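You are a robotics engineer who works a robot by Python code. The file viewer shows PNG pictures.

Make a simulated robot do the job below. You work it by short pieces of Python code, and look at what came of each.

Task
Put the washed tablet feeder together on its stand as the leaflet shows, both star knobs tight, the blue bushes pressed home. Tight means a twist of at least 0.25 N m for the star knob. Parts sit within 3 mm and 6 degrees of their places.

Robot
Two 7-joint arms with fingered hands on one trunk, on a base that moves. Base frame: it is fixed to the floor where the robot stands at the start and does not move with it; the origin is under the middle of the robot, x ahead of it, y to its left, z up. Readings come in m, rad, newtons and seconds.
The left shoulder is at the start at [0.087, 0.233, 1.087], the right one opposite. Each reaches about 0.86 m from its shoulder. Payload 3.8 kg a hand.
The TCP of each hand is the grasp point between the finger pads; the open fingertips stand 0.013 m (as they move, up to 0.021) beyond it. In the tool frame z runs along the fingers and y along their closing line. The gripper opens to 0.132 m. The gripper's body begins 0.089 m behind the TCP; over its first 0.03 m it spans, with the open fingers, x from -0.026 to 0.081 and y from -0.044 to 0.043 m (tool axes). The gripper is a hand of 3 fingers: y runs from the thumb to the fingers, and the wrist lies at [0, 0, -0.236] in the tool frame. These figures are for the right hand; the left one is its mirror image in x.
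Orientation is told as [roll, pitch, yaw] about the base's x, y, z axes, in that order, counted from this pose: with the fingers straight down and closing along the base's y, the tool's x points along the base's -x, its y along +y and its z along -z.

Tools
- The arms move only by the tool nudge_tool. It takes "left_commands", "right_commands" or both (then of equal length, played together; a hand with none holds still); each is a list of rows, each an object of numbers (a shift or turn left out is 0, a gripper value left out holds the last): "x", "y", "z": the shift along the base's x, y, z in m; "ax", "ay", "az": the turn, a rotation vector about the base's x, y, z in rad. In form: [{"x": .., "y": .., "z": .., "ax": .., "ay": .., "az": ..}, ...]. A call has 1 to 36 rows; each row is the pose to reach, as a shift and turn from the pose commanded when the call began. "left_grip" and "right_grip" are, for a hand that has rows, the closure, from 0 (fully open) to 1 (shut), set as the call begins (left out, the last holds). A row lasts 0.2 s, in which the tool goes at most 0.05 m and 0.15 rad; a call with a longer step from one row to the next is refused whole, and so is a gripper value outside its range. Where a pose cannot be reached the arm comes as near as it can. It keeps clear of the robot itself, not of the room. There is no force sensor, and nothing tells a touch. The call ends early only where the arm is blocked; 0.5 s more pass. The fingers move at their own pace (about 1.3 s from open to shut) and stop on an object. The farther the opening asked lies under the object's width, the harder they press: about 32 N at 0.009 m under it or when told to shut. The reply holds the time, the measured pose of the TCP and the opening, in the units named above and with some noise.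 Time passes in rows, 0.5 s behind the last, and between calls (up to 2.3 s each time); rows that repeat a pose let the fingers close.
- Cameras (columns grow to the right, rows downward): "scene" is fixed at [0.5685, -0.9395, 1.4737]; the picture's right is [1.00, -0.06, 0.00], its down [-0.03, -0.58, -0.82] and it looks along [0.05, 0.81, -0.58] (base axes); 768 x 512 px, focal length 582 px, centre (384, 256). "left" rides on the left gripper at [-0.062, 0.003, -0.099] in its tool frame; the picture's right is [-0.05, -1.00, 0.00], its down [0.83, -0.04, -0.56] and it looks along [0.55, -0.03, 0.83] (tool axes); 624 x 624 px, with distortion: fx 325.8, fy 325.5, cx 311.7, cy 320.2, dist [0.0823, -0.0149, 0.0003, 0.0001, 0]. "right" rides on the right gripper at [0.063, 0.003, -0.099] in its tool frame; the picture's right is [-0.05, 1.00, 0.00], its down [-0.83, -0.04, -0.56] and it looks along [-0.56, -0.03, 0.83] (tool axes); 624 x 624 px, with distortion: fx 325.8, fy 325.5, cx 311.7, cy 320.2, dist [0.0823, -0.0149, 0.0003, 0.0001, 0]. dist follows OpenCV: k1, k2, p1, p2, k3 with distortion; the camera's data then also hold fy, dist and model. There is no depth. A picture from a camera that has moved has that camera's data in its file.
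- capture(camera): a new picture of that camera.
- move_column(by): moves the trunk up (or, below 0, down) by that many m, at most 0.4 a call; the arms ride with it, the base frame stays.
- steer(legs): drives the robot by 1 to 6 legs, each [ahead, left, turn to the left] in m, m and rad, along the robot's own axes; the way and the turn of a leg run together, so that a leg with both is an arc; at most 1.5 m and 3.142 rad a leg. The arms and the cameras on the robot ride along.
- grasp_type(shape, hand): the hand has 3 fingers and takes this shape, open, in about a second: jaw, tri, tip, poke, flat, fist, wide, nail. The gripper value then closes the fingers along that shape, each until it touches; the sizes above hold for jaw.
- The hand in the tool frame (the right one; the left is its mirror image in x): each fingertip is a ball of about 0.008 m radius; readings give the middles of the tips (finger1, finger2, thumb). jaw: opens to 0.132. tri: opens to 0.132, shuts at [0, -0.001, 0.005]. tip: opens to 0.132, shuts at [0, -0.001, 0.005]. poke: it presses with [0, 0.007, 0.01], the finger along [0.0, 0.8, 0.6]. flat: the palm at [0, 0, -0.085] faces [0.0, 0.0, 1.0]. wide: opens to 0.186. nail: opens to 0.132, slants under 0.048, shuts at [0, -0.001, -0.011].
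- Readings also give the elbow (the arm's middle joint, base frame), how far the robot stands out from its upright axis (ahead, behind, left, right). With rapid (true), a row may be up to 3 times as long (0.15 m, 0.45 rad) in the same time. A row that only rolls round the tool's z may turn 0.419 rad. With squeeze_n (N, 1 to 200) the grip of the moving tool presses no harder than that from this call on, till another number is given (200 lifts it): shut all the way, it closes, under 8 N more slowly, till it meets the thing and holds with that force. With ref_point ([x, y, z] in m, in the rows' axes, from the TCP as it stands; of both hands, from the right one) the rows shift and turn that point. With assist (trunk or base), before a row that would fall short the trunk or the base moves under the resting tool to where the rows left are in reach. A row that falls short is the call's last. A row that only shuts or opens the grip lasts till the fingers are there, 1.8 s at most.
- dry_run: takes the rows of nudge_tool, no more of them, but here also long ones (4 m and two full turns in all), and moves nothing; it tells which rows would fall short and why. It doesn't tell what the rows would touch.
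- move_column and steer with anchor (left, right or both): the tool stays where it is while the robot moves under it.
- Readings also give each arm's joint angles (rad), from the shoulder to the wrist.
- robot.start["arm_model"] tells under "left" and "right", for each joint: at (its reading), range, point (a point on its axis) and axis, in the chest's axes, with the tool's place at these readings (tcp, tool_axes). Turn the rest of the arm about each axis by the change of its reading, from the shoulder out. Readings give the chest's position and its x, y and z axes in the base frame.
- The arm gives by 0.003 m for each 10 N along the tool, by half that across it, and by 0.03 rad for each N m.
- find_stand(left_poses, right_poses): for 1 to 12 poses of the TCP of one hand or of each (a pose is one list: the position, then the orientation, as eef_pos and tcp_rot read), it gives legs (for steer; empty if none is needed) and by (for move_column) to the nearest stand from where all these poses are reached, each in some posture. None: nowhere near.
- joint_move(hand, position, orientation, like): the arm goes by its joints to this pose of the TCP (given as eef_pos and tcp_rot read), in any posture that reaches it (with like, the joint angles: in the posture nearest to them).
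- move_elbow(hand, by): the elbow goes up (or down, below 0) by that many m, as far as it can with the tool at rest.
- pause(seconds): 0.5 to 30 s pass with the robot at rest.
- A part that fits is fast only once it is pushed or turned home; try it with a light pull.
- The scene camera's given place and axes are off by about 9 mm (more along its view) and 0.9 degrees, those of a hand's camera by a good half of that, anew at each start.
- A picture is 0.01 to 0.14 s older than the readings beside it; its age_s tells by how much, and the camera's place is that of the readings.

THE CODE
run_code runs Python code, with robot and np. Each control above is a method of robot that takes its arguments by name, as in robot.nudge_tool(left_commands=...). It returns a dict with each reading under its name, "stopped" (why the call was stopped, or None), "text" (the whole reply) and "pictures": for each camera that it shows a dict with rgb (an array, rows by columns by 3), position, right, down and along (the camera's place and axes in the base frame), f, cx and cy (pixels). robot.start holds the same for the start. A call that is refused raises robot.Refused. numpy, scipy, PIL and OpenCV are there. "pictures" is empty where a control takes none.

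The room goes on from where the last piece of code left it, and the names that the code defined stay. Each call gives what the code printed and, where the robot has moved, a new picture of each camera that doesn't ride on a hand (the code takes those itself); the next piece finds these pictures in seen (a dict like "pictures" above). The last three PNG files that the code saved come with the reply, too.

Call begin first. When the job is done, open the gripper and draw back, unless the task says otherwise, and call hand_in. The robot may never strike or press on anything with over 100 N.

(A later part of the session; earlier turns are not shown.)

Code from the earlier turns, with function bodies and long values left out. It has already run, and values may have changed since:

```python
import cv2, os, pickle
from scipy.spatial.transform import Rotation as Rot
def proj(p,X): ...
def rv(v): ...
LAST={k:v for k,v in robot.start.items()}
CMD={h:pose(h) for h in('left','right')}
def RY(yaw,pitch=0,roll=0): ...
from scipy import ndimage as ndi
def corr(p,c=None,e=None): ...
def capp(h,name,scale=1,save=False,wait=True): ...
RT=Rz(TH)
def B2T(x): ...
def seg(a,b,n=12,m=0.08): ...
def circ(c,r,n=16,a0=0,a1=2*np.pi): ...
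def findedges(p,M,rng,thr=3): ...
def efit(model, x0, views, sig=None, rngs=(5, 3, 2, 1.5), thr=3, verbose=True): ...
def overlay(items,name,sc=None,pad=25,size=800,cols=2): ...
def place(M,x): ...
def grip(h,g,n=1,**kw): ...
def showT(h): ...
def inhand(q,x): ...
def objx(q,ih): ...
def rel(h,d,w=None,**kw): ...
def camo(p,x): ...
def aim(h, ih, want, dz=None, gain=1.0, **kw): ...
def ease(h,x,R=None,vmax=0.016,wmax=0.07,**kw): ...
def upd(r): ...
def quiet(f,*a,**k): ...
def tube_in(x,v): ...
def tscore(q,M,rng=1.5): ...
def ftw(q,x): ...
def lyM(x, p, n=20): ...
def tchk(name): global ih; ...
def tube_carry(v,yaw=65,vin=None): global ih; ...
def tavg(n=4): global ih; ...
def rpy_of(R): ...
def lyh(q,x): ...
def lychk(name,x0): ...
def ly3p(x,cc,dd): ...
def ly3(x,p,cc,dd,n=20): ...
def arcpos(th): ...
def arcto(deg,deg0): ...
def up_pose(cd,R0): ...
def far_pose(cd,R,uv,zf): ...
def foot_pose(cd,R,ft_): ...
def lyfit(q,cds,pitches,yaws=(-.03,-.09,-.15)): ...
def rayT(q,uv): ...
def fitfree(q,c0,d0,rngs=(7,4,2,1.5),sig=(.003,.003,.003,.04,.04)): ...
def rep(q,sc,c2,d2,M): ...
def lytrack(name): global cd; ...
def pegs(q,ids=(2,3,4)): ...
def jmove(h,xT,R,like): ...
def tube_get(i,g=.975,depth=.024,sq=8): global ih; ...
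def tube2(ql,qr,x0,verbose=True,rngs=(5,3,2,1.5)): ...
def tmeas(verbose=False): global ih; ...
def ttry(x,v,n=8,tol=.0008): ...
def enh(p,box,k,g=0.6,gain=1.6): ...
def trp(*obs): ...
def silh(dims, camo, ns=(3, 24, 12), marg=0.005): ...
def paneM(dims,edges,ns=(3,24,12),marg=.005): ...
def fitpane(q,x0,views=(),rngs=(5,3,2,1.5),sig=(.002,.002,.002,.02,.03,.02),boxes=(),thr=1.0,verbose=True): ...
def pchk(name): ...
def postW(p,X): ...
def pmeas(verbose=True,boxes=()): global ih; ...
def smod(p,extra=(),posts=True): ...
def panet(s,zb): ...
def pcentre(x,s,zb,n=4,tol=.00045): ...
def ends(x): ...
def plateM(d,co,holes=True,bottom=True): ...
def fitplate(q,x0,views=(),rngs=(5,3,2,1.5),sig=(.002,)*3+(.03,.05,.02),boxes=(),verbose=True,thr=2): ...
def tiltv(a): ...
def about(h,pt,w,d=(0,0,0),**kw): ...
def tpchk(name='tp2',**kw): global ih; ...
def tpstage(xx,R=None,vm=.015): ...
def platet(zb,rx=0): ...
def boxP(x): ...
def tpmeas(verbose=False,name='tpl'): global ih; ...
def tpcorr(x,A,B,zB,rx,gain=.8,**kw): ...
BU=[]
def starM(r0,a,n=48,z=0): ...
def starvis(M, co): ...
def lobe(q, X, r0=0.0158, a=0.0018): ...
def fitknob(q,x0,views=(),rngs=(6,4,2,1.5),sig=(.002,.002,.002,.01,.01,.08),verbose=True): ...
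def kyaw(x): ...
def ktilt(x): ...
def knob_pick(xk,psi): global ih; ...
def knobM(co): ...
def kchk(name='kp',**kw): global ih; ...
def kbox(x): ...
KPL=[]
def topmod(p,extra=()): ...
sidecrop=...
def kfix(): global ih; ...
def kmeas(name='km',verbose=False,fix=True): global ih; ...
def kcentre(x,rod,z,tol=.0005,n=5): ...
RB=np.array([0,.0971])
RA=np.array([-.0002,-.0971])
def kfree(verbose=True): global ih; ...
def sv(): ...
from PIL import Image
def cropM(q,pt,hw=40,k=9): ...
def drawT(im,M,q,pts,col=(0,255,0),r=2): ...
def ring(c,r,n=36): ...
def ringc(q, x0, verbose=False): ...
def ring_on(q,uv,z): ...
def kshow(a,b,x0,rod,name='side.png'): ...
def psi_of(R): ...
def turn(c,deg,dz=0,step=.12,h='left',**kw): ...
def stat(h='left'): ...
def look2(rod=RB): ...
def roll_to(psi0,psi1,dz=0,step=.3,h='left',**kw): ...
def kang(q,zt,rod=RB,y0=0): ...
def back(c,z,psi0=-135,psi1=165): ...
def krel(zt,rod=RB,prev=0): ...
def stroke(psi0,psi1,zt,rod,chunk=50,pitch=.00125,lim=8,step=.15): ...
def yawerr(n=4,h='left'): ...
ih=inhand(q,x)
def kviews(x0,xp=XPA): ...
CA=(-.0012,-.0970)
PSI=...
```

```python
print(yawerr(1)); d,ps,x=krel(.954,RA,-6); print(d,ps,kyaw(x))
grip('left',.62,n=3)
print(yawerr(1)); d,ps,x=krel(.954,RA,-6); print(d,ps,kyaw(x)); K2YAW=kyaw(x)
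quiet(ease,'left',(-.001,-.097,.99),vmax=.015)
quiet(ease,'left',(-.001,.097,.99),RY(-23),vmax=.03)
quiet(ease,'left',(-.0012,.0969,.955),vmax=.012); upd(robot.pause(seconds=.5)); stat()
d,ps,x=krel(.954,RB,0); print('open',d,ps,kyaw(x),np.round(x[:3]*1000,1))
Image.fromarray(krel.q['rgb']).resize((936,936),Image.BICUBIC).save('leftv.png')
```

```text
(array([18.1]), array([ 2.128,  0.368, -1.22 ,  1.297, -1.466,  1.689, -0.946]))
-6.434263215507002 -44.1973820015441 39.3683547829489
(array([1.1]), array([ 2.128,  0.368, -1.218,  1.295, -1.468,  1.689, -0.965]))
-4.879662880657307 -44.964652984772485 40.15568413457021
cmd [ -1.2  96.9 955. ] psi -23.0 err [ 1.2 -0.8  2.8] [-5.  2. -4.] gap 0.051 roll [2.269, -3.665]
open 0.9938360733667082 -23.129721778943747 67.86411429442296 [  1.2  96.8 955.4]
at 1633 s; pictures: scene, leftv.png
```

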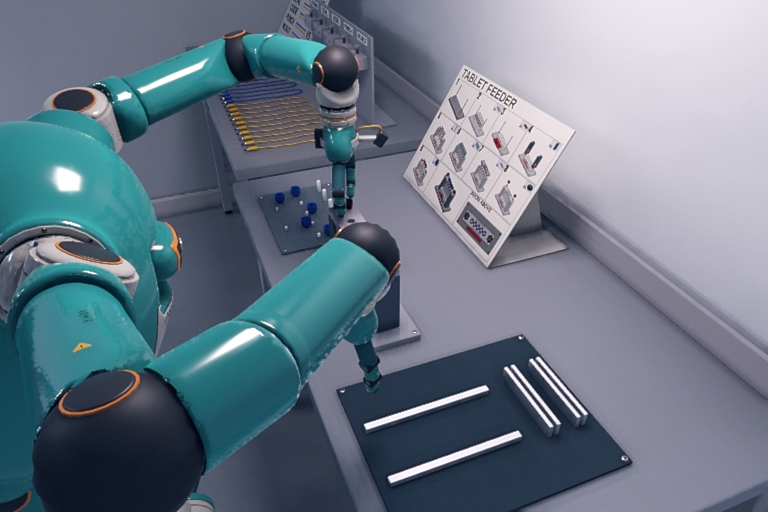

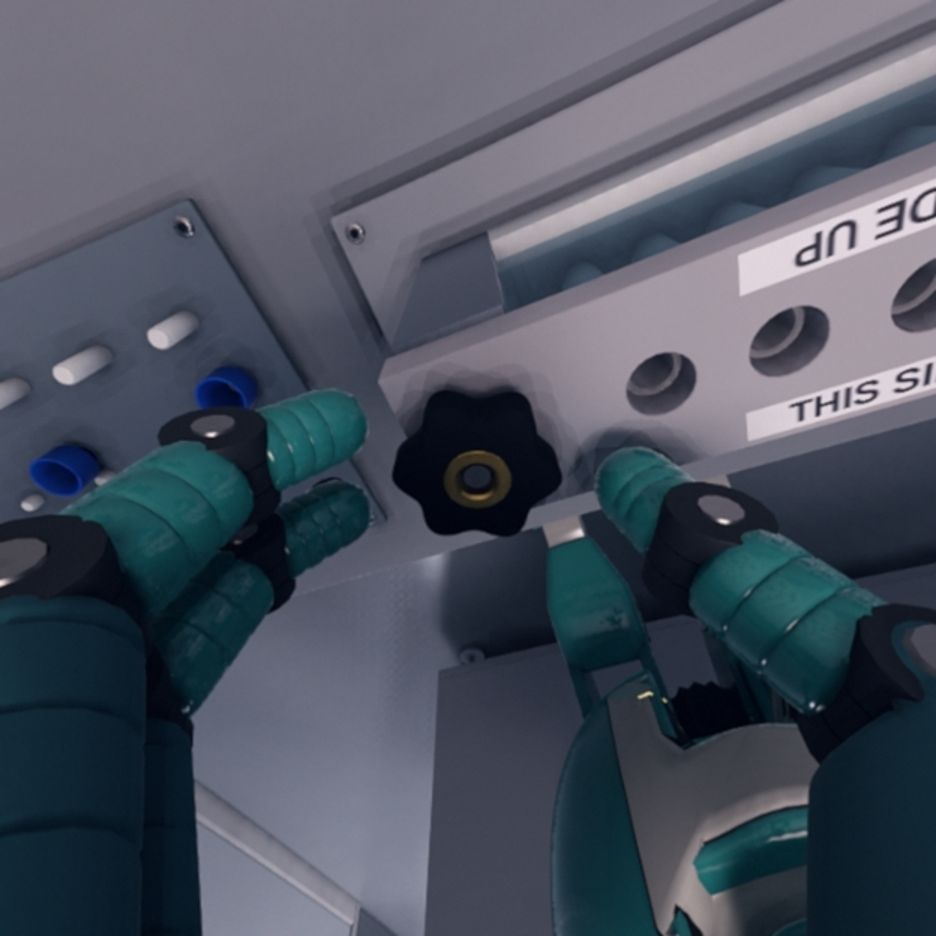

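```python
quiet(rel,'left',(0,0,-.0015),step=.001)
grip('left',1,n=3,squeeze_n=200); stat()
PSI=stroke(-23,-32,.954,RB,chunk=3,lim=25,step=.05,pitch=0)
print(yawerr(1)); d,ps,x=krel(.954,RB,3); print(d,ps,kyaw(x))
grip('left',.62,n=3)
print(yawerr(1)); d,ps,x=krel(.954,RB,3); print(d,ps,kyaw(x)); K1YAW=kyaw(x)
quiet(ease,'left',(-.001,.097,1.0),vmax=.015)
KPL.append(kbox(np.array([-.0002,-.0971,.9545,0,0,0])))
print(BU)
```

```text
cmd [ -1.2  96.9 953.5] psi -23.0 err [ 0.6 -1.6  1.7] [-4.  2. -5.] gap 0.0312 roll [2.269, -3.665]
start rel 1.2 [  1.1  96.9 955.3]
-26 rel 3.9 yawerr -1.6 perr [ 0.7 -1.4  1.7] gap 0.0308 [  0.8  96.8 955. ]
-29 rel 6.4 yawerr 5.8 perr [ 0.2 -0.2  1.1] gap 0.0308 [  1.3  97.1 955.1]
-32 rel 9.2 yawerr 9.2 perr [-0.1  0.2  1.1] gap 0.0307 [  0.9  97.6 954.8]
(array([9.2]), array([ 1.969,  0.935, -1.161,  1.803, -1.412,  1.696, -0.803]))
9.261978719643679 -31.607785607098606 67.65419311254507
(array([1.2]), array([ 1.969,  0.937, -1.159,  1.803, -1.412,  1.696, -0.812]))
9.659690924915196 -31.96936817951906 67.69032274539613
[array([0.0023, 0.2227, 0.8269, 0.0109]), array([-0.0338,  0.2722,  0.8275,  0.0107]), array([-0.0054,  0.3254,  0.8273,  0.0108]), array([-0.0619,  0.3984,  0.8278,  0.0107]), array([-0.02  ,  0.4162,  0.8277,  0.0108])]
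at 1641 s; pictures: scene
```

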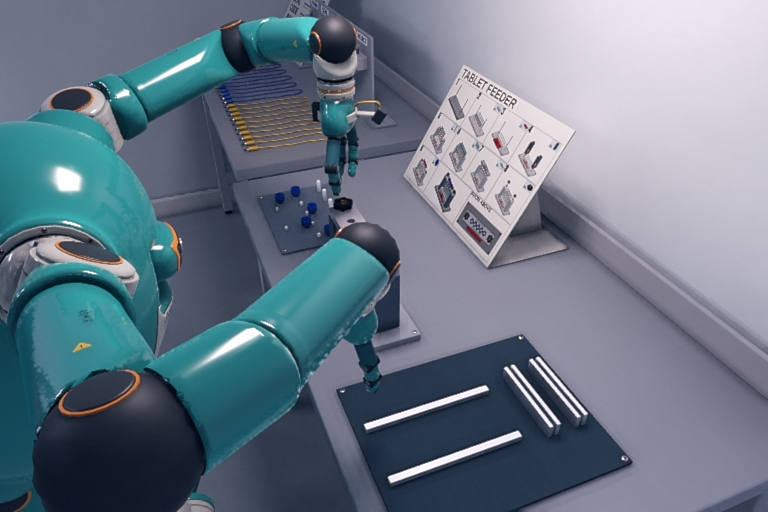

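```python
quiet(ease,'left',(.0023,.2227,.97),RY(0),vmax=.03,wmax=.14,grip=.74); stat()
quiet(ease,'left',(.0023,.2227,.86),vmax=.02); upd(robot.pause(seconds=.6)); stat(); print(LAST['left_fingertips'])
q=corr(capp('left','kp')); Image.fromarray(q['rgb']).resize((936,936),Image.BICUBIC).save('leftv.png')
```

```text
cmd [  2.3 222.7 970. ] psi 0.0 err [ 2.5 -0.2  1.5] [ 2. -7.  1.] gap 0.0343 roll [2.443, -3.491]
cmd [  2.3 222.7 860. ] psi 0.0 err [-0.4  0.6  0.3] [ 4. -7. -0.] gap 0.0344 roll [2.443, -3.491]
[[-0.0121, 0.0248, 0.0047], [0.0116, 0.0252, 0.0048], [0.0002, -0.0253, 0.0035]]
at 1646 s; pictures: scene, leftv.png
```

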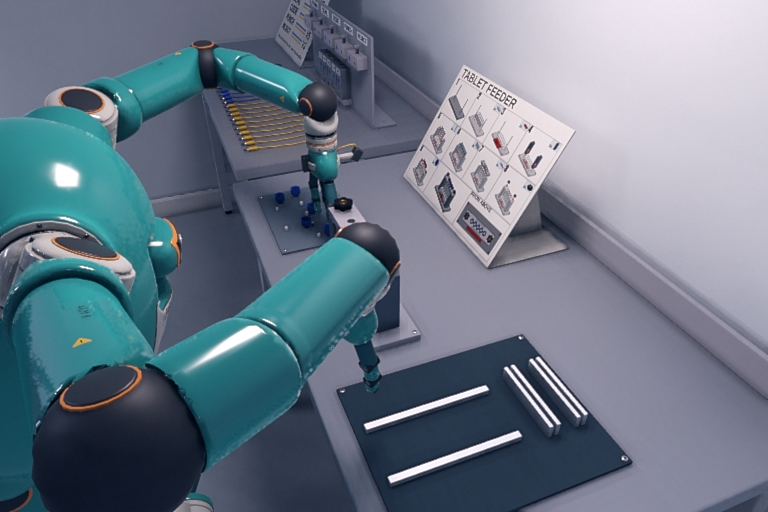

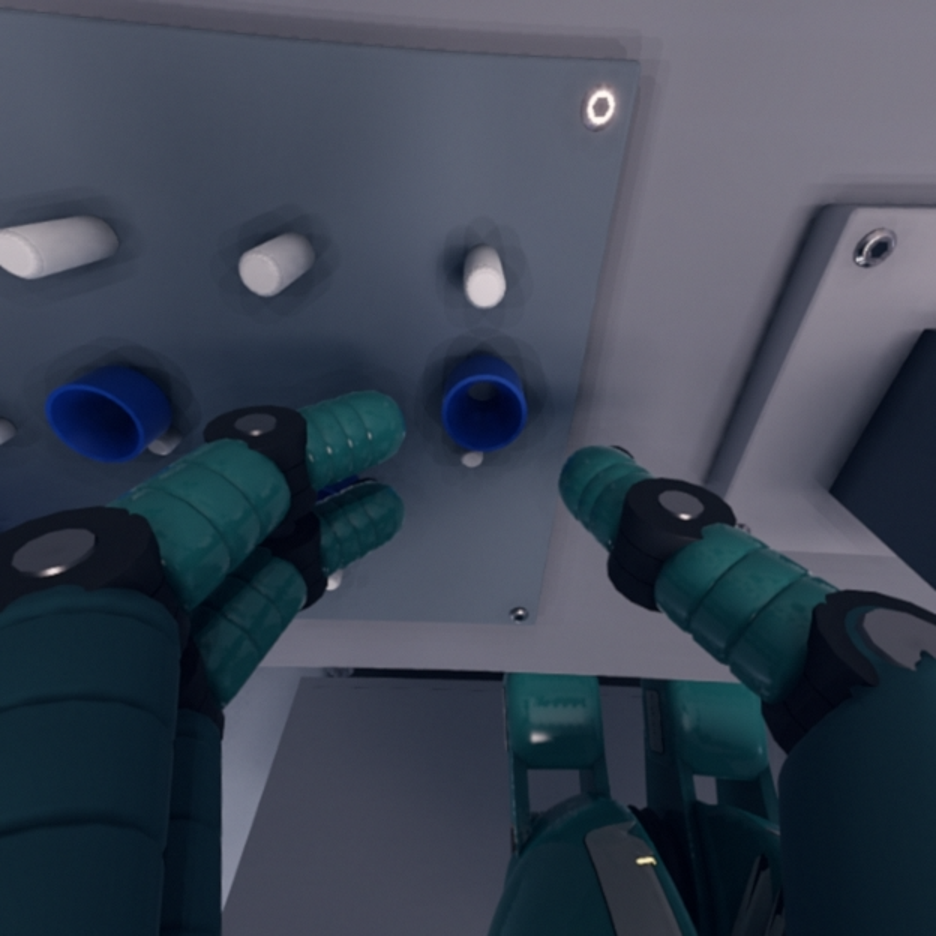

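```python
BG=np.array([.0108,.0097,.0155,.007,.0225])  # R, Rinner, cup h, stem r, total h
def sil(co,r,z0,z1,n):
    an=np.arctan2(co[1],co[0]); al=np.arccos(min(.99,r/np.hypot(co[0],co[1])))
    return np.vstack([seg((r*np.cos(an+s*al),r*np.sin(an+s*al),z0),(r*np.cos(an+s*al),r*np.sin(an+s*al),z1),n) for s in(1,-1)]),an,al
def bushM(co,g=None,stem=False,bottom=True):
    g=BG if g is None else g; S,an,al=sil(co,g[0],0,-g[2],6)
    L=[circ((0,0,0),g[0],28),circ((0,0,0),g[1],20),S]
    if bottom: L.append(circ((0,0,-g[2]),g[0],10,an-al,an+al))
    if stem:
        S2,an,al=sil(co,g[3],-g[2]-.002,-g[4],4); L+=[S2,circ((0,0,-g[4]),g[3],8,an-al,an+al)]
    return np.vstack(L)
def fitbush(views,x0,free=(0,1,2),stem=(),bottom=True,rngs=(6,4,2,1.5),sig=(.003,.003,.003,.05,.05),verbose=False):
    x0=np.array(x0,float); free=list(free); MM={id(p):bushM(camo(p,x0),stem=p['h'] in stem,bottom=bottom) for p in views}; R0=rv(x0[3:6])
    def pose_(e):
        f=np.zeros(5); f[free]=e; return np.r_[x0[:3]+f[:3],Rot.from_matrix(rv([f[3],f[4],0])@R0).as_rotvec()]
    e=efit(lambda e,p: place(MM[id(p)],pose_(e)),np.zeros(len(free)),views,sig=np.array(sig)[free],rngs=rngs,thr=1.5,verbose=verbose); x=pose_(e)
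    fitbush.ov=[(p,place(MM[id(p)],x)) for p in views]; return x
def btilt(x):
    z=rv(x[3:6])[:,2]; return np.array([-z[1],z[0]])
x0=np.r_[BU[0][:2],.8275,0,0,0]
x=fitbush([q],x0,(0,1),verbose=True); print(np.round(x*1000,1)); o1=fitbush.ov
x2=fitbush([q],x0,(0,1,2),verbose=True)
quiet(ease,'left',np.r_[x[:2],.838]-RT.T@CMD['left'][1]@np.array([0,.002,0]),vmax=.008); upd(robot.pause(seconds=.6)); stat()
q2=corr(capp('left','kp',wait=False)); x=fitbush([q2],x,(0,1),verbose=True); print(np.round(x*1000,1),np.round(inhand(q2,x)[0]*1000,1)); o2=fitbush.ov
x2=fitbush([q2],x,(0,1,2),verbose=True)
overlay(o1+o2,'ov',pad=15)
```

```text
n 70 med 0.71 in 0.41 x mm [ 0.6 -0.3] sd [0.08 0.06]
[  2.8 222.4 827.5   0.    0.    0. ]
n 70 med 0.26 in 0.73 x mm [ 4.  -0.5  6. ] sd [0.16 0.05 0.33]
cmd [  2.8 220.4 838. ] psi 0.0 err [2.3 0.3 0.8] [ 4. -7. -0.] gap 0.0344 roll [2.443, -3.491]
n 70 med 0.71 in 0.43 x mm [0.4 0.8] sd [0.08 0.05]
[  3.2 223.2 827.5   0.    0.    0. ] [ 0.9  2.8 11.2]
n 70 med 0.24 in 0.76 x mm [ 3.2 -0.4  4.7] sd [0.14 0.04 0.24]
at 1648 s; pictures: scene, ov.png
```

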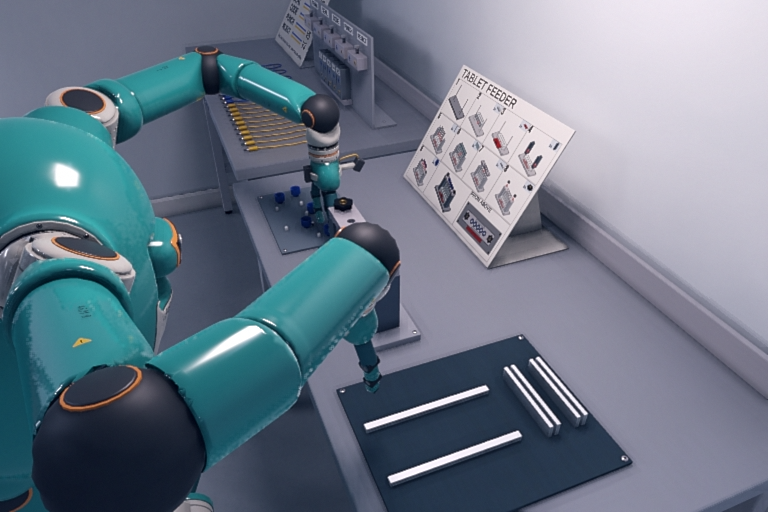

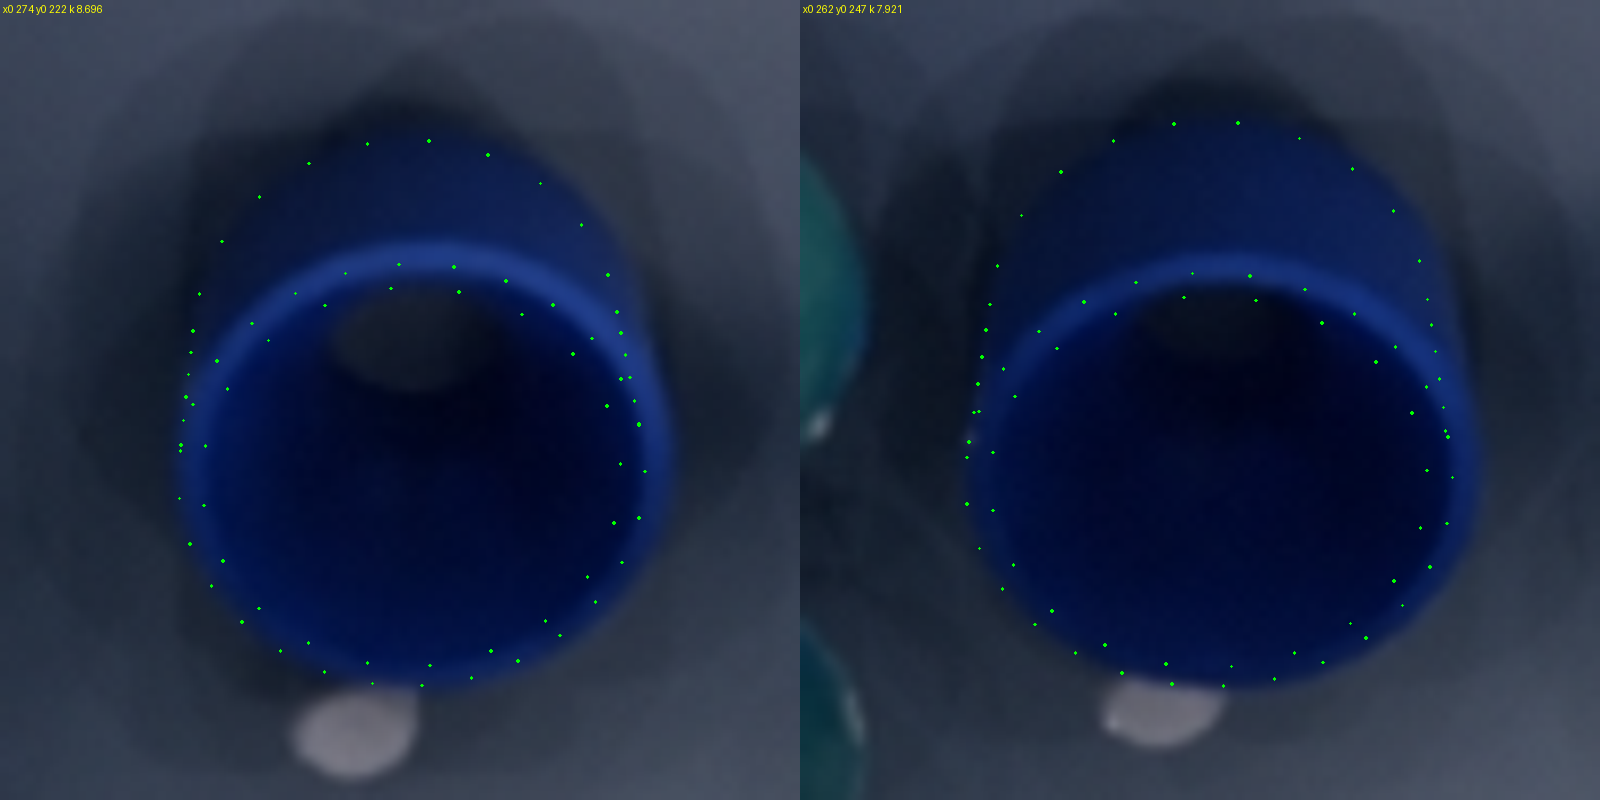

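```python
def geo(e): return np.array([.0115+e[0],.0102+e[1],.0155+e[2],BG[3],BG[4]])
xx=np.r_[.0035,.2225,.8275,0,0,0]
e=efit(lambda e,p: place(bushM(camo(p,xx),geo(e)),xx+np.r_[(e[3:5] if p is q else e[5:7]),0,0,0,0]),np.zeros(7),[q,q2],sig=(.001,.001,.003,.003,.003,.003,.003),rngs=(2,1.5,1.2,1.2),thr=1.0)
BG=geo(e); print(BG)
x=xx+np.r_[e[5:7],0,0,0,0]
overlay([(q,place(bushM(camo(q,xx)),xx+np.r_[e[3:5],0,0,0,0])),(q2,place(bushM(camo(q2,xx)),x))],'ov',pad=15); print(np.round(x*1000,1),np.round(inhand(q2,x)[0]*1000,1))
```

```text
n 140 med 0.11 in 0.88 x mm [-0.1 -0.1 -1.8 -0.2 -0.7  0.   0.1] sd [0.02 0.03 0.2  0.04 0.03 0.04 0.03]
[0.0114 0.0101 0.0137 0.007  0.0225]
[  3.5 222.6 827.5   0.    0.    0. ] [ 0.5  2.1 11.2]
at 1648 s; pictures: ov.png
```

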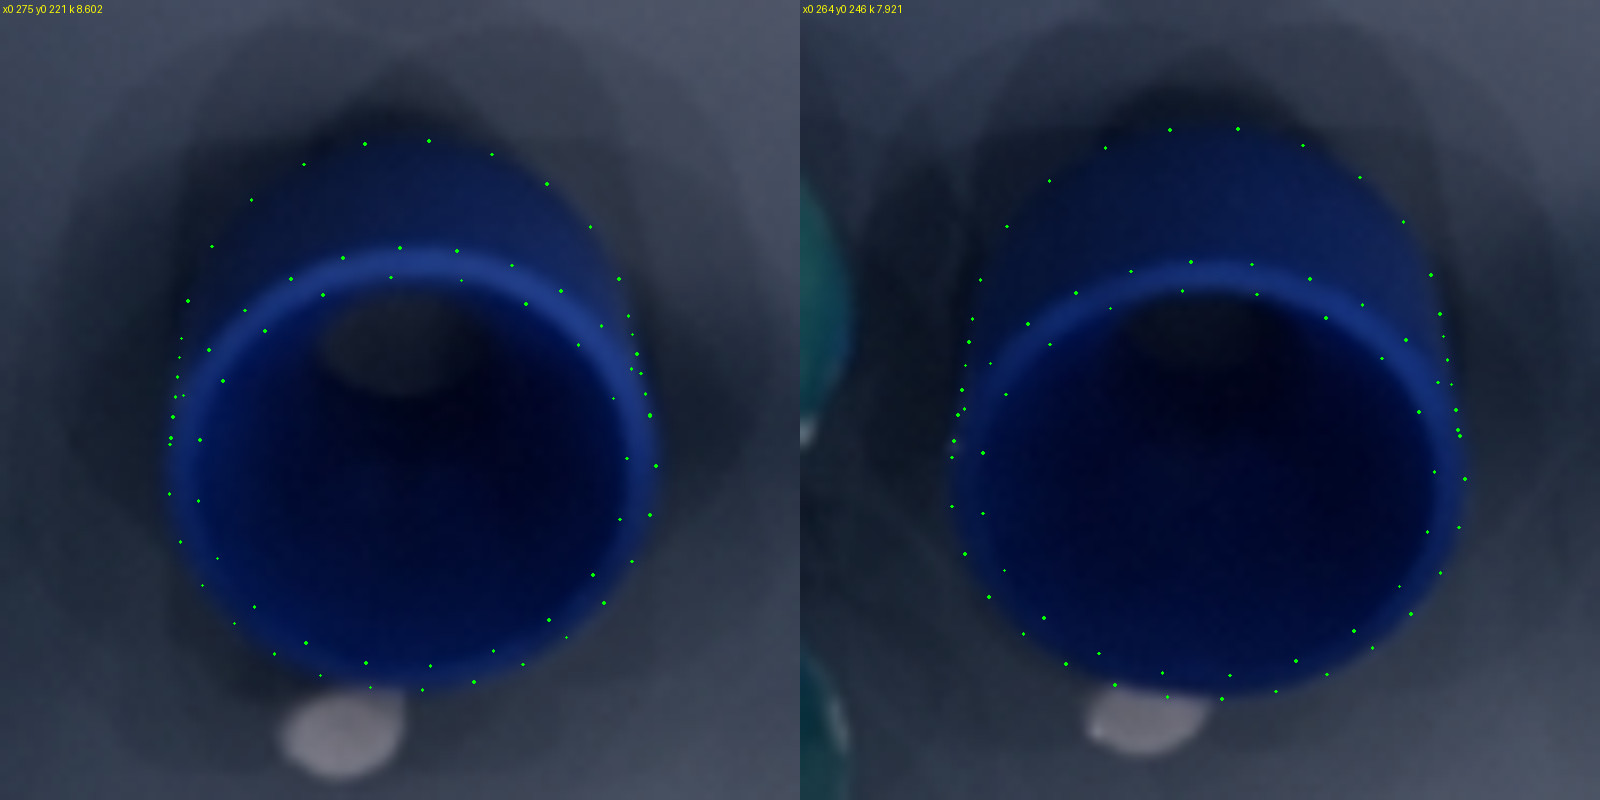

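```python
BG[2]=.0148; ZB=.8275; WANT=np.array([0,.002,.0003])
def bmeas_tray(x):
    global ih
    q=corr(capp('left','kp',wait=False)); x=fitbush([q],np.r_[x[:2],ZB,0,0,0],(0,1),bottom=False,rngs=(5,3,2,1.2)); ih=inhand(q,x); bmeas_tray.q=q
    print('bush',np.round(x[:3]*1000,1),'ih',np.round(ih[0]*1000,1)); return x
def bchk(free=(0,1,2),verbose=False):
    global ih
    upd(robot.pause(seconds=.5)); q=corr(capp('left','kp',wait=False)); x=fitbush([q],objx(q,ih),free,bottom=False,rngs=(5,3,2,1.2),verbose=verbose); ih=inhand(q,x); bchk.q=q
    print('pos',np.round(x[:3]*1000,1),'tilt',np.round(btilt(x)*1000),'ih',np.round(ih[0]*1000,1),'gap',LAST['left_finger_gap']); return x
def bush_down(x):
    quiet(aim,'left',ih,WANT+[0,0,.003],gain=.9,step=.003); upd(robot.pause(seconds=.6)); x=bmeas_tray(x)
    for k in range(4):
        e=ih[0]-WANT
        if np.hypot(e[0],e[1])<.0007 and abs(e[2])<.0007: break
        quiet(aim,'left',ih,WANT,gain=.8,step=.002); upd(robot.pause(seconds=.6)); x=bmeas_tray(x)
    return x
ih=inhand(q2,x); x=bush_down(x); stat()
grip('left',.925,n=4,squeeze_n=12); stat(); print(LAST['left_fingertips'])
x=bchk(verbose=True)
quiet(rel,'left',(0,0,.005),step=.002); x=bchk()
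Image.fromarray(bchk.q['rgb']).resize((936,936),Image.BICUBIC).save('leftv.png'); overlay(fitbush.ov,'ov',pad=25)
```

```text
bush [  3.5 222.3 827.5] ih [-0.1  3.   4.3]
bush [  4.  222.1 827.5] ih [-0.6  0.7  1.1]
bush [  4.  222.3 827.5] ih [-0.8  1.6  0.5]
bush [  3.8 221.8 827.5] ih [0.  2.  0.3]
cmd [  3.5 220.  826.9] psi 0.0 err [ 0.6 -0.5  1.8] [ 4. -7. -0.] gap 0.0344 roll [2.443, -3.491]
cmd [  3.5 220.  826.9] psi 0.0 err [ 0.6 -0.4  1.7] [ 4. -7. -0.] gap 0.0167 roll [2.443, -3.491]
[[-0.012, 0.0145, 0.0056], [0.0118, 0.0159, 0.0041], [0.0004, -0.0146, 0.0038]]
n 46 med 0.32 in 0.65 x mm [-0.5  1.2  0.6] sd [0.26 0.07 0.42]
pos [  3.3 223.  828.1] tilt [0. 0.] ih [ 0.5  3.2 -0.4] gap 0.0167
pos [  3.3 223.6 833.6] tilt [0. 1.] ih [ 0.6  3.1 -0.1] gap 0.0167
at 1656 s; pictures: scene, leftv.png, ov.png
```

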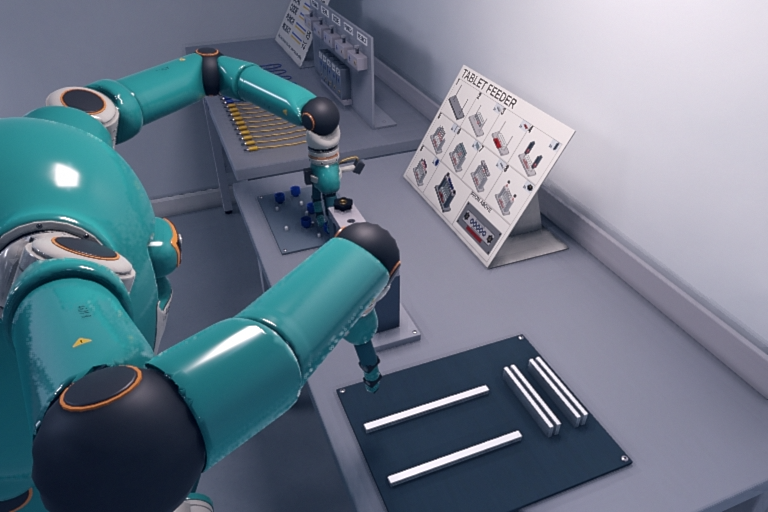

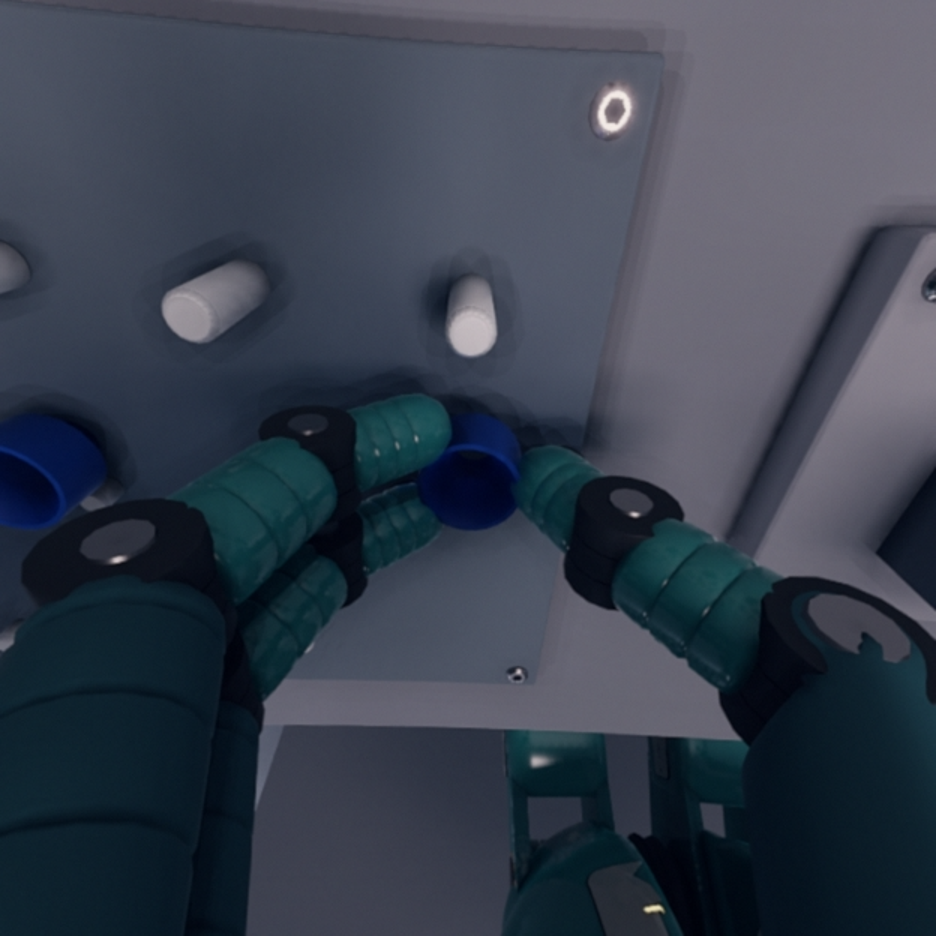

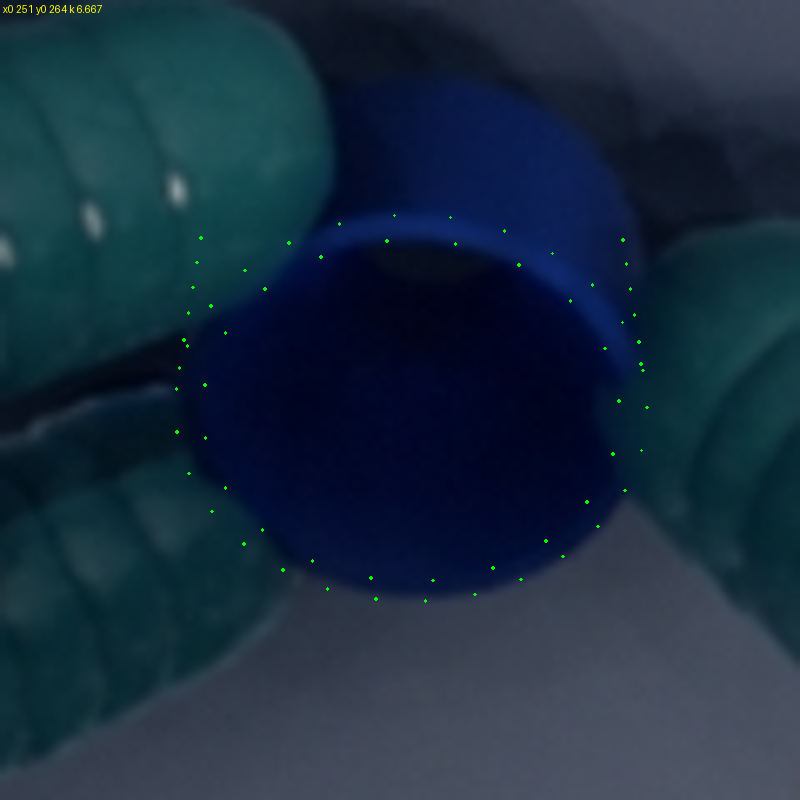

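```python
def bchk(free=(0,1,2,3,4),verbose=False):
    global ih
    upd(robot.pause(seconds=.5)); q=corr(capp('left','kp',wait=False)); x=fitbush([q],objx(q,ih),free,bottom=True,rngs=(5,3,2,1.2),verbose=verbose); ih=inhand(q,x); bchk.q=q
    print('pos',np.round(x[:3]*1000,1),'tilt',np.round(btilt(x)*1000),'ih',np.round(ih[0]*1000,1),'gap',LAST['left_finger_gap']); return x
x=bchk(verbose=True); o1=fitbush.ov
quiet(rel,'left',(0,0,-.0053),step=.001); stat()
grip('left',.80,n=4); upd(robot.pause(seconds=.6))
x=bmeas_tray(x); x=bmeas_tray(x)
WANT=np.array([0,.0032,.0000])
for k in range(4):
    e=ih[0]-WANT
    if np.hypot(e[0],e[1])<.0005 and abs(e[2])<.0007: break
    quiet(aim,'left',ih,WANT,gain=.8,step=.002); upd(robot.pause(seconds=.6)); x=bmeas_tray(x)
print(LAST['left_fingertips'])
grip('left',.925,n=4,squeeze_n=12); stat(); print(LAST['left_fingertips'])
x=bchk(verbose=True)
quiet(rel,'left',(0,0,.005),step=.002); x=bchk()
overlay(o1+fitbush.ov,'ov',pad=25)
```

```text
n 55 med 0.26 in 0.73 x mm [ -0.7  -0.1  -1.1 -53.5   9.9] sd [ 0.19  0.06  0.31 10.27  5.99]
pos [  2.6 223.5 832.4] tilt [-53.  11.] ih [1.3 3.  1. ] gap 0.0167
cmd [  3.5 220.  826.6] psi 0.0 err [-0.1  0.2  1.1] [ 2. -4. -3.] gap 0.0166 roll [2.443, -3.491]
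bush [  2.3 222.7 827.5] ih [ 1.5  2.5 -0.2]
bush [  3.6 222.5 827.5] ih [ 0.2  2.3 -0.2]
bush [  3.5 222.3 827.5] ih [ 0.2  2.3 -0.2]
bush [  4.  222.  827.5] ih [-0.1  3.2 -0. ]
[[-0.0116, 0.0207, 0.0058], [0.0126, 0.0212, 0.0049], [0.0003, -0.0224, 0.0031]]
cmd [  3.3 218.6 826.9] psi 0.0 err [0.7 0.7 0.4] [ 2. -4. -3.] gap 0.0165 roll [2.443, -3.491]
[[-0.0121, 0.0157, 0.0053], [0.0123, 0.0145, 0.0051], [-0.0003, -0.0155, 0.0027]]
n 54 med 0.48 in 0.57 x mm [  -1.1    0.1   -1.5 -119.5    8.1] sd [0.2  0.08 0.3  9.19 9.37]
pos [  2.8 222.2 825.9] tilt [-119.    8.] ih [1.1 3.3 1.5] gap 0.0165
pos [  3.1 222.1 831.6] tilt [-118.    2.] ih [0.7 3.5 1. ] gap 0.0165
at 1666 s; pictures: scene, ov.png
```

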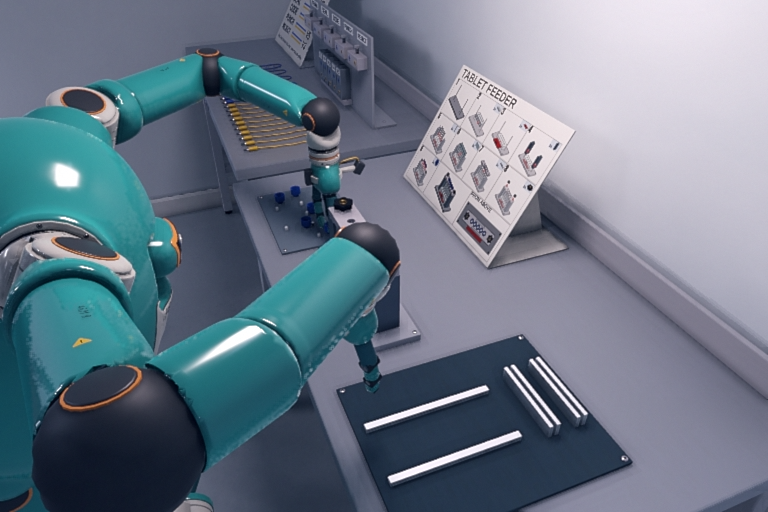

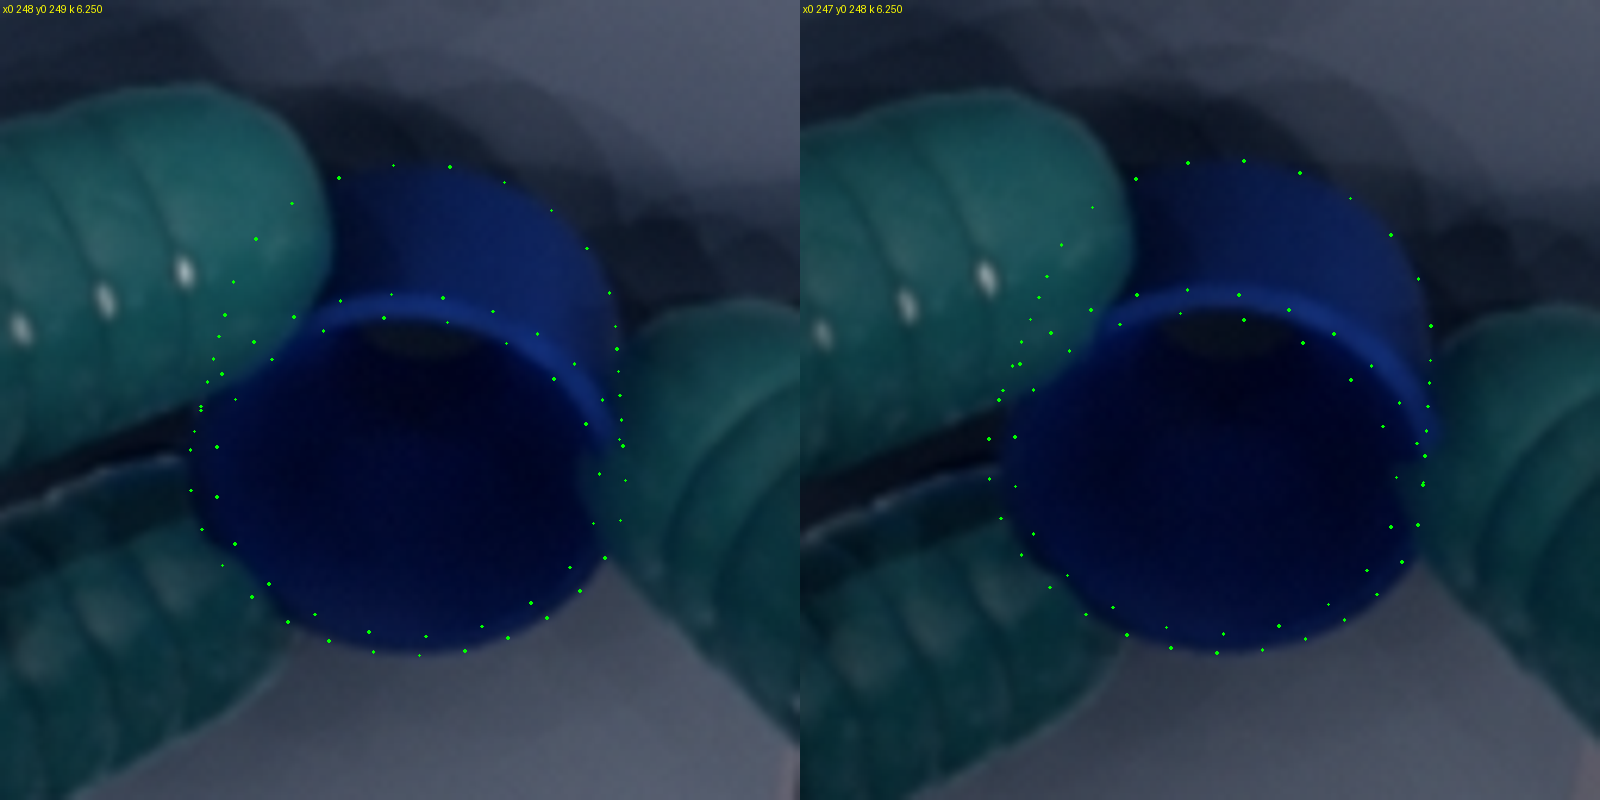

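```python
def tealmask(p,d=2):
    c=cv2.GaussianBlur(p['rgb'].astype(np.float32),(0,0),.8); m=((c[...,1]>c[...,2]*.72)&(c[...,1]>c[...,0]*1.6+3)).astype(np.uint8)
    m=cv2.morphologyEx(m,cv2.MORPH_OPEN,np.ones((3,3),np.uint8)); return cv2.dilate(m,np.ones((2*d+1,2*d+1),np.uint8))>0
q=bchk.q; m=tealmask(q); im=q['rgb'].copy(); im[m]=im[m]//2+np.array([100,0,0],np.uint8)
Image.fromarray(enh(im[250:380,250:380]) if False else (np.clip((im[250:380,250:380]/255.)**.6*1.3,0,1)*255).astype(np.uint8)).resize((910,910),Image.BICUBIC).save('m.png')
```

```text
at 1666 s; pictures: m.png
```

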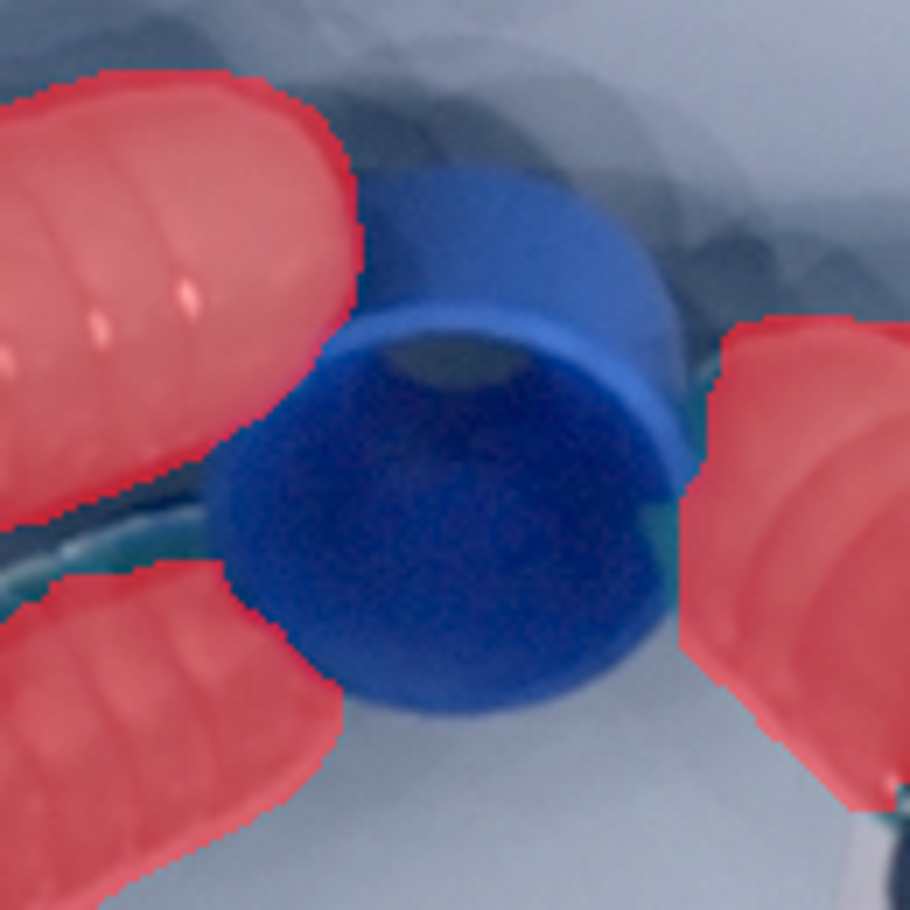

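```python
def bprep(p):
    p=dict(p); g=(p['rgb']/255.)**.6*255; p['_f']=np.stack([ndi.gaussian_filter(g[...,c],0.6) for c in range(3)])
    c=cv2.GaussianBlur(p['rgb'].astype(np.float32),(0,0),.8); m=((c[...,1]>c[...,2]*.62)&(c[...,1]>c[...,0]*1.75+3)).astype(np.uint8)
    m=cv2.morphologyEx(m,cv2.MORPH_OPEN,np.ones((3,3),np.uint8)); p['_m']=(cv2.dilate(m,np.ones((5,5),np.uint8))>0); return p
def bushM(co,g=None,stem=False,bottom=True):
    g=BG if g is None else g; S,an,al=sil(co,g[0],0,-g[2],6)
    if stem: L=[circ((0,0,0),g[0],16,an+1.2,an+2*np.pi-1.2),S]
    else: L=[circ((0,0,0),g[0],36),circ((0,0,0),g[1],14,an-1.3,an+1.3),S]
    if bottom: L.append(circ((0,0,-g[2]),g[0],14,an-al,an+al))
    if stem:
        S2,an,al=sil(co,g[3],-g[2]-.002,-g[4],4); L+=[S2,circ((0,0,-g[4]),g[3],8,an-al,an+al)]
    return np.vstack(L)
def fitbush(views,x0,free=(0,1,2),stem=(),bottom=True,rngs=(5,3,2,1.2),sig=(.003,.003,.003,.08,.08),verbose=False,multi=True):
    views=[bprep(p) for p in views]
    x0=np.array(x0,float); free=list(free); MM={id(p):bushM(camo(p,x0),stem=p['h'] in stem,bottom=bottom) for p in views}; R0=rv(x0[3:6])
    def pose_(e):
        f=np.zeros(5); f[free]=e; return np.r_[x0[:3]+f[:3],Rot.from_matrix(rv([f[3],f[4],0])@R0).as_rotvec()]
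    mod=lambda e,p: place(MM[id(p)],pose_(e)); sg=np.array(sig)[free]
    def score(e):
        s=0
        for p in views:
            E,nn,ok=findedges(p,mod(e,p),1.2,1.5); r=((proj(p,mod(e,p)[:,:3])-E)*nn).sum(1)[ok]; s+=np.exp(-.5*(r/.35)**2).sum()
        return s
    e=efit(mod,np.zeros(len(free)),views,sig=sg,rngs=rngs,thr=1.5,verbose=False); best=(score(e),e)
    if multi:
        for d in [(.0007,0),(-.0007,0),(0,.0007),(0,-.0007)]:
            e0=e.copy(); e0[:2]+=d
            if len(free)>3: e0[3:]=0
            e1=e0+efit(lambda f,p: mod(e0+f,p),np.zeros(len(free)),views,sig=sg,rngs=(2,1.5,1.2),thr=1.5,verbose=False); s=score(e1)
            if s>best[0]: best=(s,e1)
    e=best[1]; x=pose_(e)
    if verbose: print('score',round(best[0],1),'of',sum(len(m) for m in MM.values()))
    fitbush.ov=[]
    for p in views:
        Mx=place(MM[id(p)],x); E,nn,ok=findedges(p,Mx,1.2,1.5); p2=dict(p); p2['rgb']=np.clip((p['rgb']/255.)**.6*330,0,255).astype(np.uint8); fitbush.ov.append((p2,Mx[ok]))
    return x
q1=o1[0][0]; q=bchk.q; OV=[]
for qq in (q1,q):
    x=fitbush([qq],objx(qq,(np.array([0,.003,0]),ih[1]))*[1,1,1,0,0,0],(0,1,2,3,4),verbose=True); print(np.round(x[:3]*1000,1),np.round(btilt(x)*1000),np.round(inhand(qq,x)[0]*1000,1)); OV+=fitbush.ov
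ih=inhand(q,x); overlay(OV,'ov',pad=15)
```

```text
score 35.9 of 76
[  2.3 223.4 831.8] [-59.   8.] [1.6 2.9 1.6]
score 36.8 of 76
[  3.4 221.1 831.6] [-34.  27.] [0.4 2.5 1. ]
at 1666 s; pictures: ov.png
```

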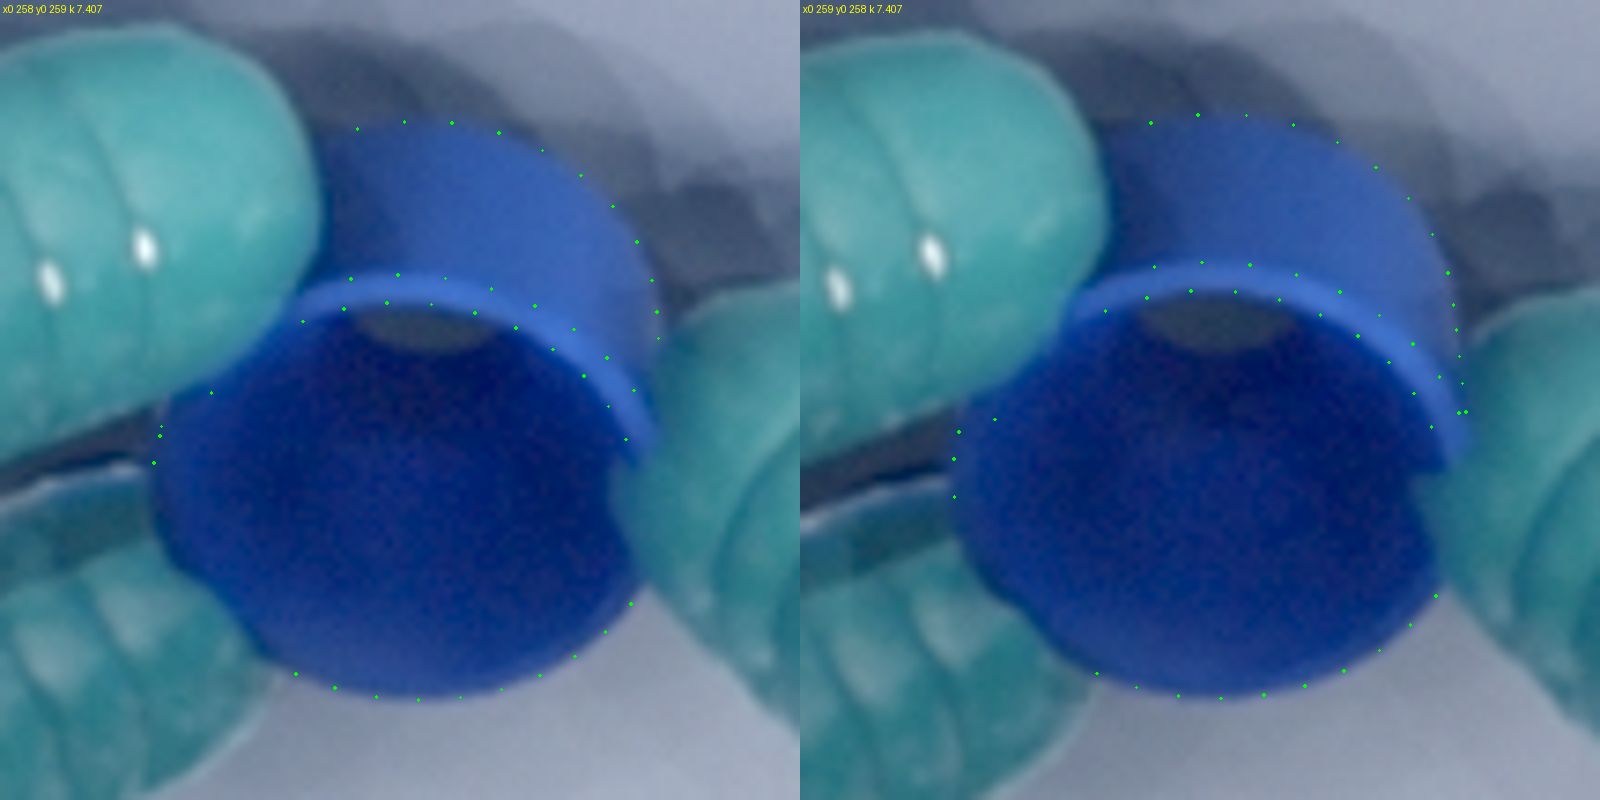

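```python
def bchk(free=(0,1,2,3,4),verbose=False):
    global ih
    upd(robot.pause(seconds=.5)); q=corr(capp('left','kp',wait=False)); x=fitbush([q],objx(q,ih),free,bottom=True,rngs=(4,2.5,1.5,1.2),verbose=verbose); ih=inhand(q,x); bchk.q=q
    n=sum(len(m) for _,m in fitbush.ov)
    print('pos',np.round(x[:3]*1000,1),'tilt',np.round(btilt(x)*1000),'ih',np.round(ih[0]*1000,1),'gap',LAST['left_finger_gap'],'n',n)
    assert LAST['left_finger_gap']>.0145 and n>25 and np.linalg.norm(ih[0]-[0,.003,0])<.005,'bush moved'
    return x
quiet(ease,'right',(-.125,-.08,.93),RY(28,-10,25),vmax=.03); showT('right')
x=bchk()
quiet(ease,'left',B2T(CMD['left'][0])+[0,0,.025],vmax=.008); x=bchk()
quiet(ease,'left',(0.0,.21,.93),RY(30),vmax=.016,wmax=.1); x=bchk()
quiet(ease,'left',(0.0,.16,.995),RY(90),vmax=.016,wmax=.1); x=bchk()
quiet(ease,'left',(0.002,.052,.99),vmax=.016); x=bchk()
quiet(ease,'left',(0.002,.052,.968),vmax=.008); x=bchk()
qo=corr(capp('right','ko',wait=False))
Image.fromarray(sidecrop(qo,(0,.052,.95),50,9)).save('side.png'); Image.fromarray(bchk.q['rgb']).resize((936,936),Image.BICUBIC).save('leftv.png')
```

```text
right T [-0.1256 -0.0796  0.9289] cmd [-0.125 -0.08   0.93 ] rot err [-0.001  0.    -0.002] gap 0.1321 tips [[12.2, 74.2, 6.5], [-12.1, 73.4, 6.4], [-0.1, -75.0, 3.5]]
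pos [  3.2 221.  831.4] tilt [-32.  27.] ih [0.5 2.4 1.1] gap 0.0165 n 46
pos [  3.1 221.4 856.5] tilt [-29.  29.] ih [0.4 2.5 1.1] gap 0.0165 n 47
pos [ -0.7 212.6 928.7] tilt [-44.  19.] ih [0.3 2.7 1.4] gap 0.0164 n 46
pos [ -2.5 160.4 995.3] tilt [-35. -35.] ih [-0.4  2.7  0.1] gap 0.0164 n 45
pos [  0.   51.7 988.1] tilt [ -7. -17.] ih [0.6 2.3 1.8] gap 0.0157 n 50
pos [  0.4  52.4 967.6] tilt [7. 7.] ih [0.1 2.3 1.1] gap 0.0157 n 51
at 1682 s; pictures: scene, side.png, leftv.png
```

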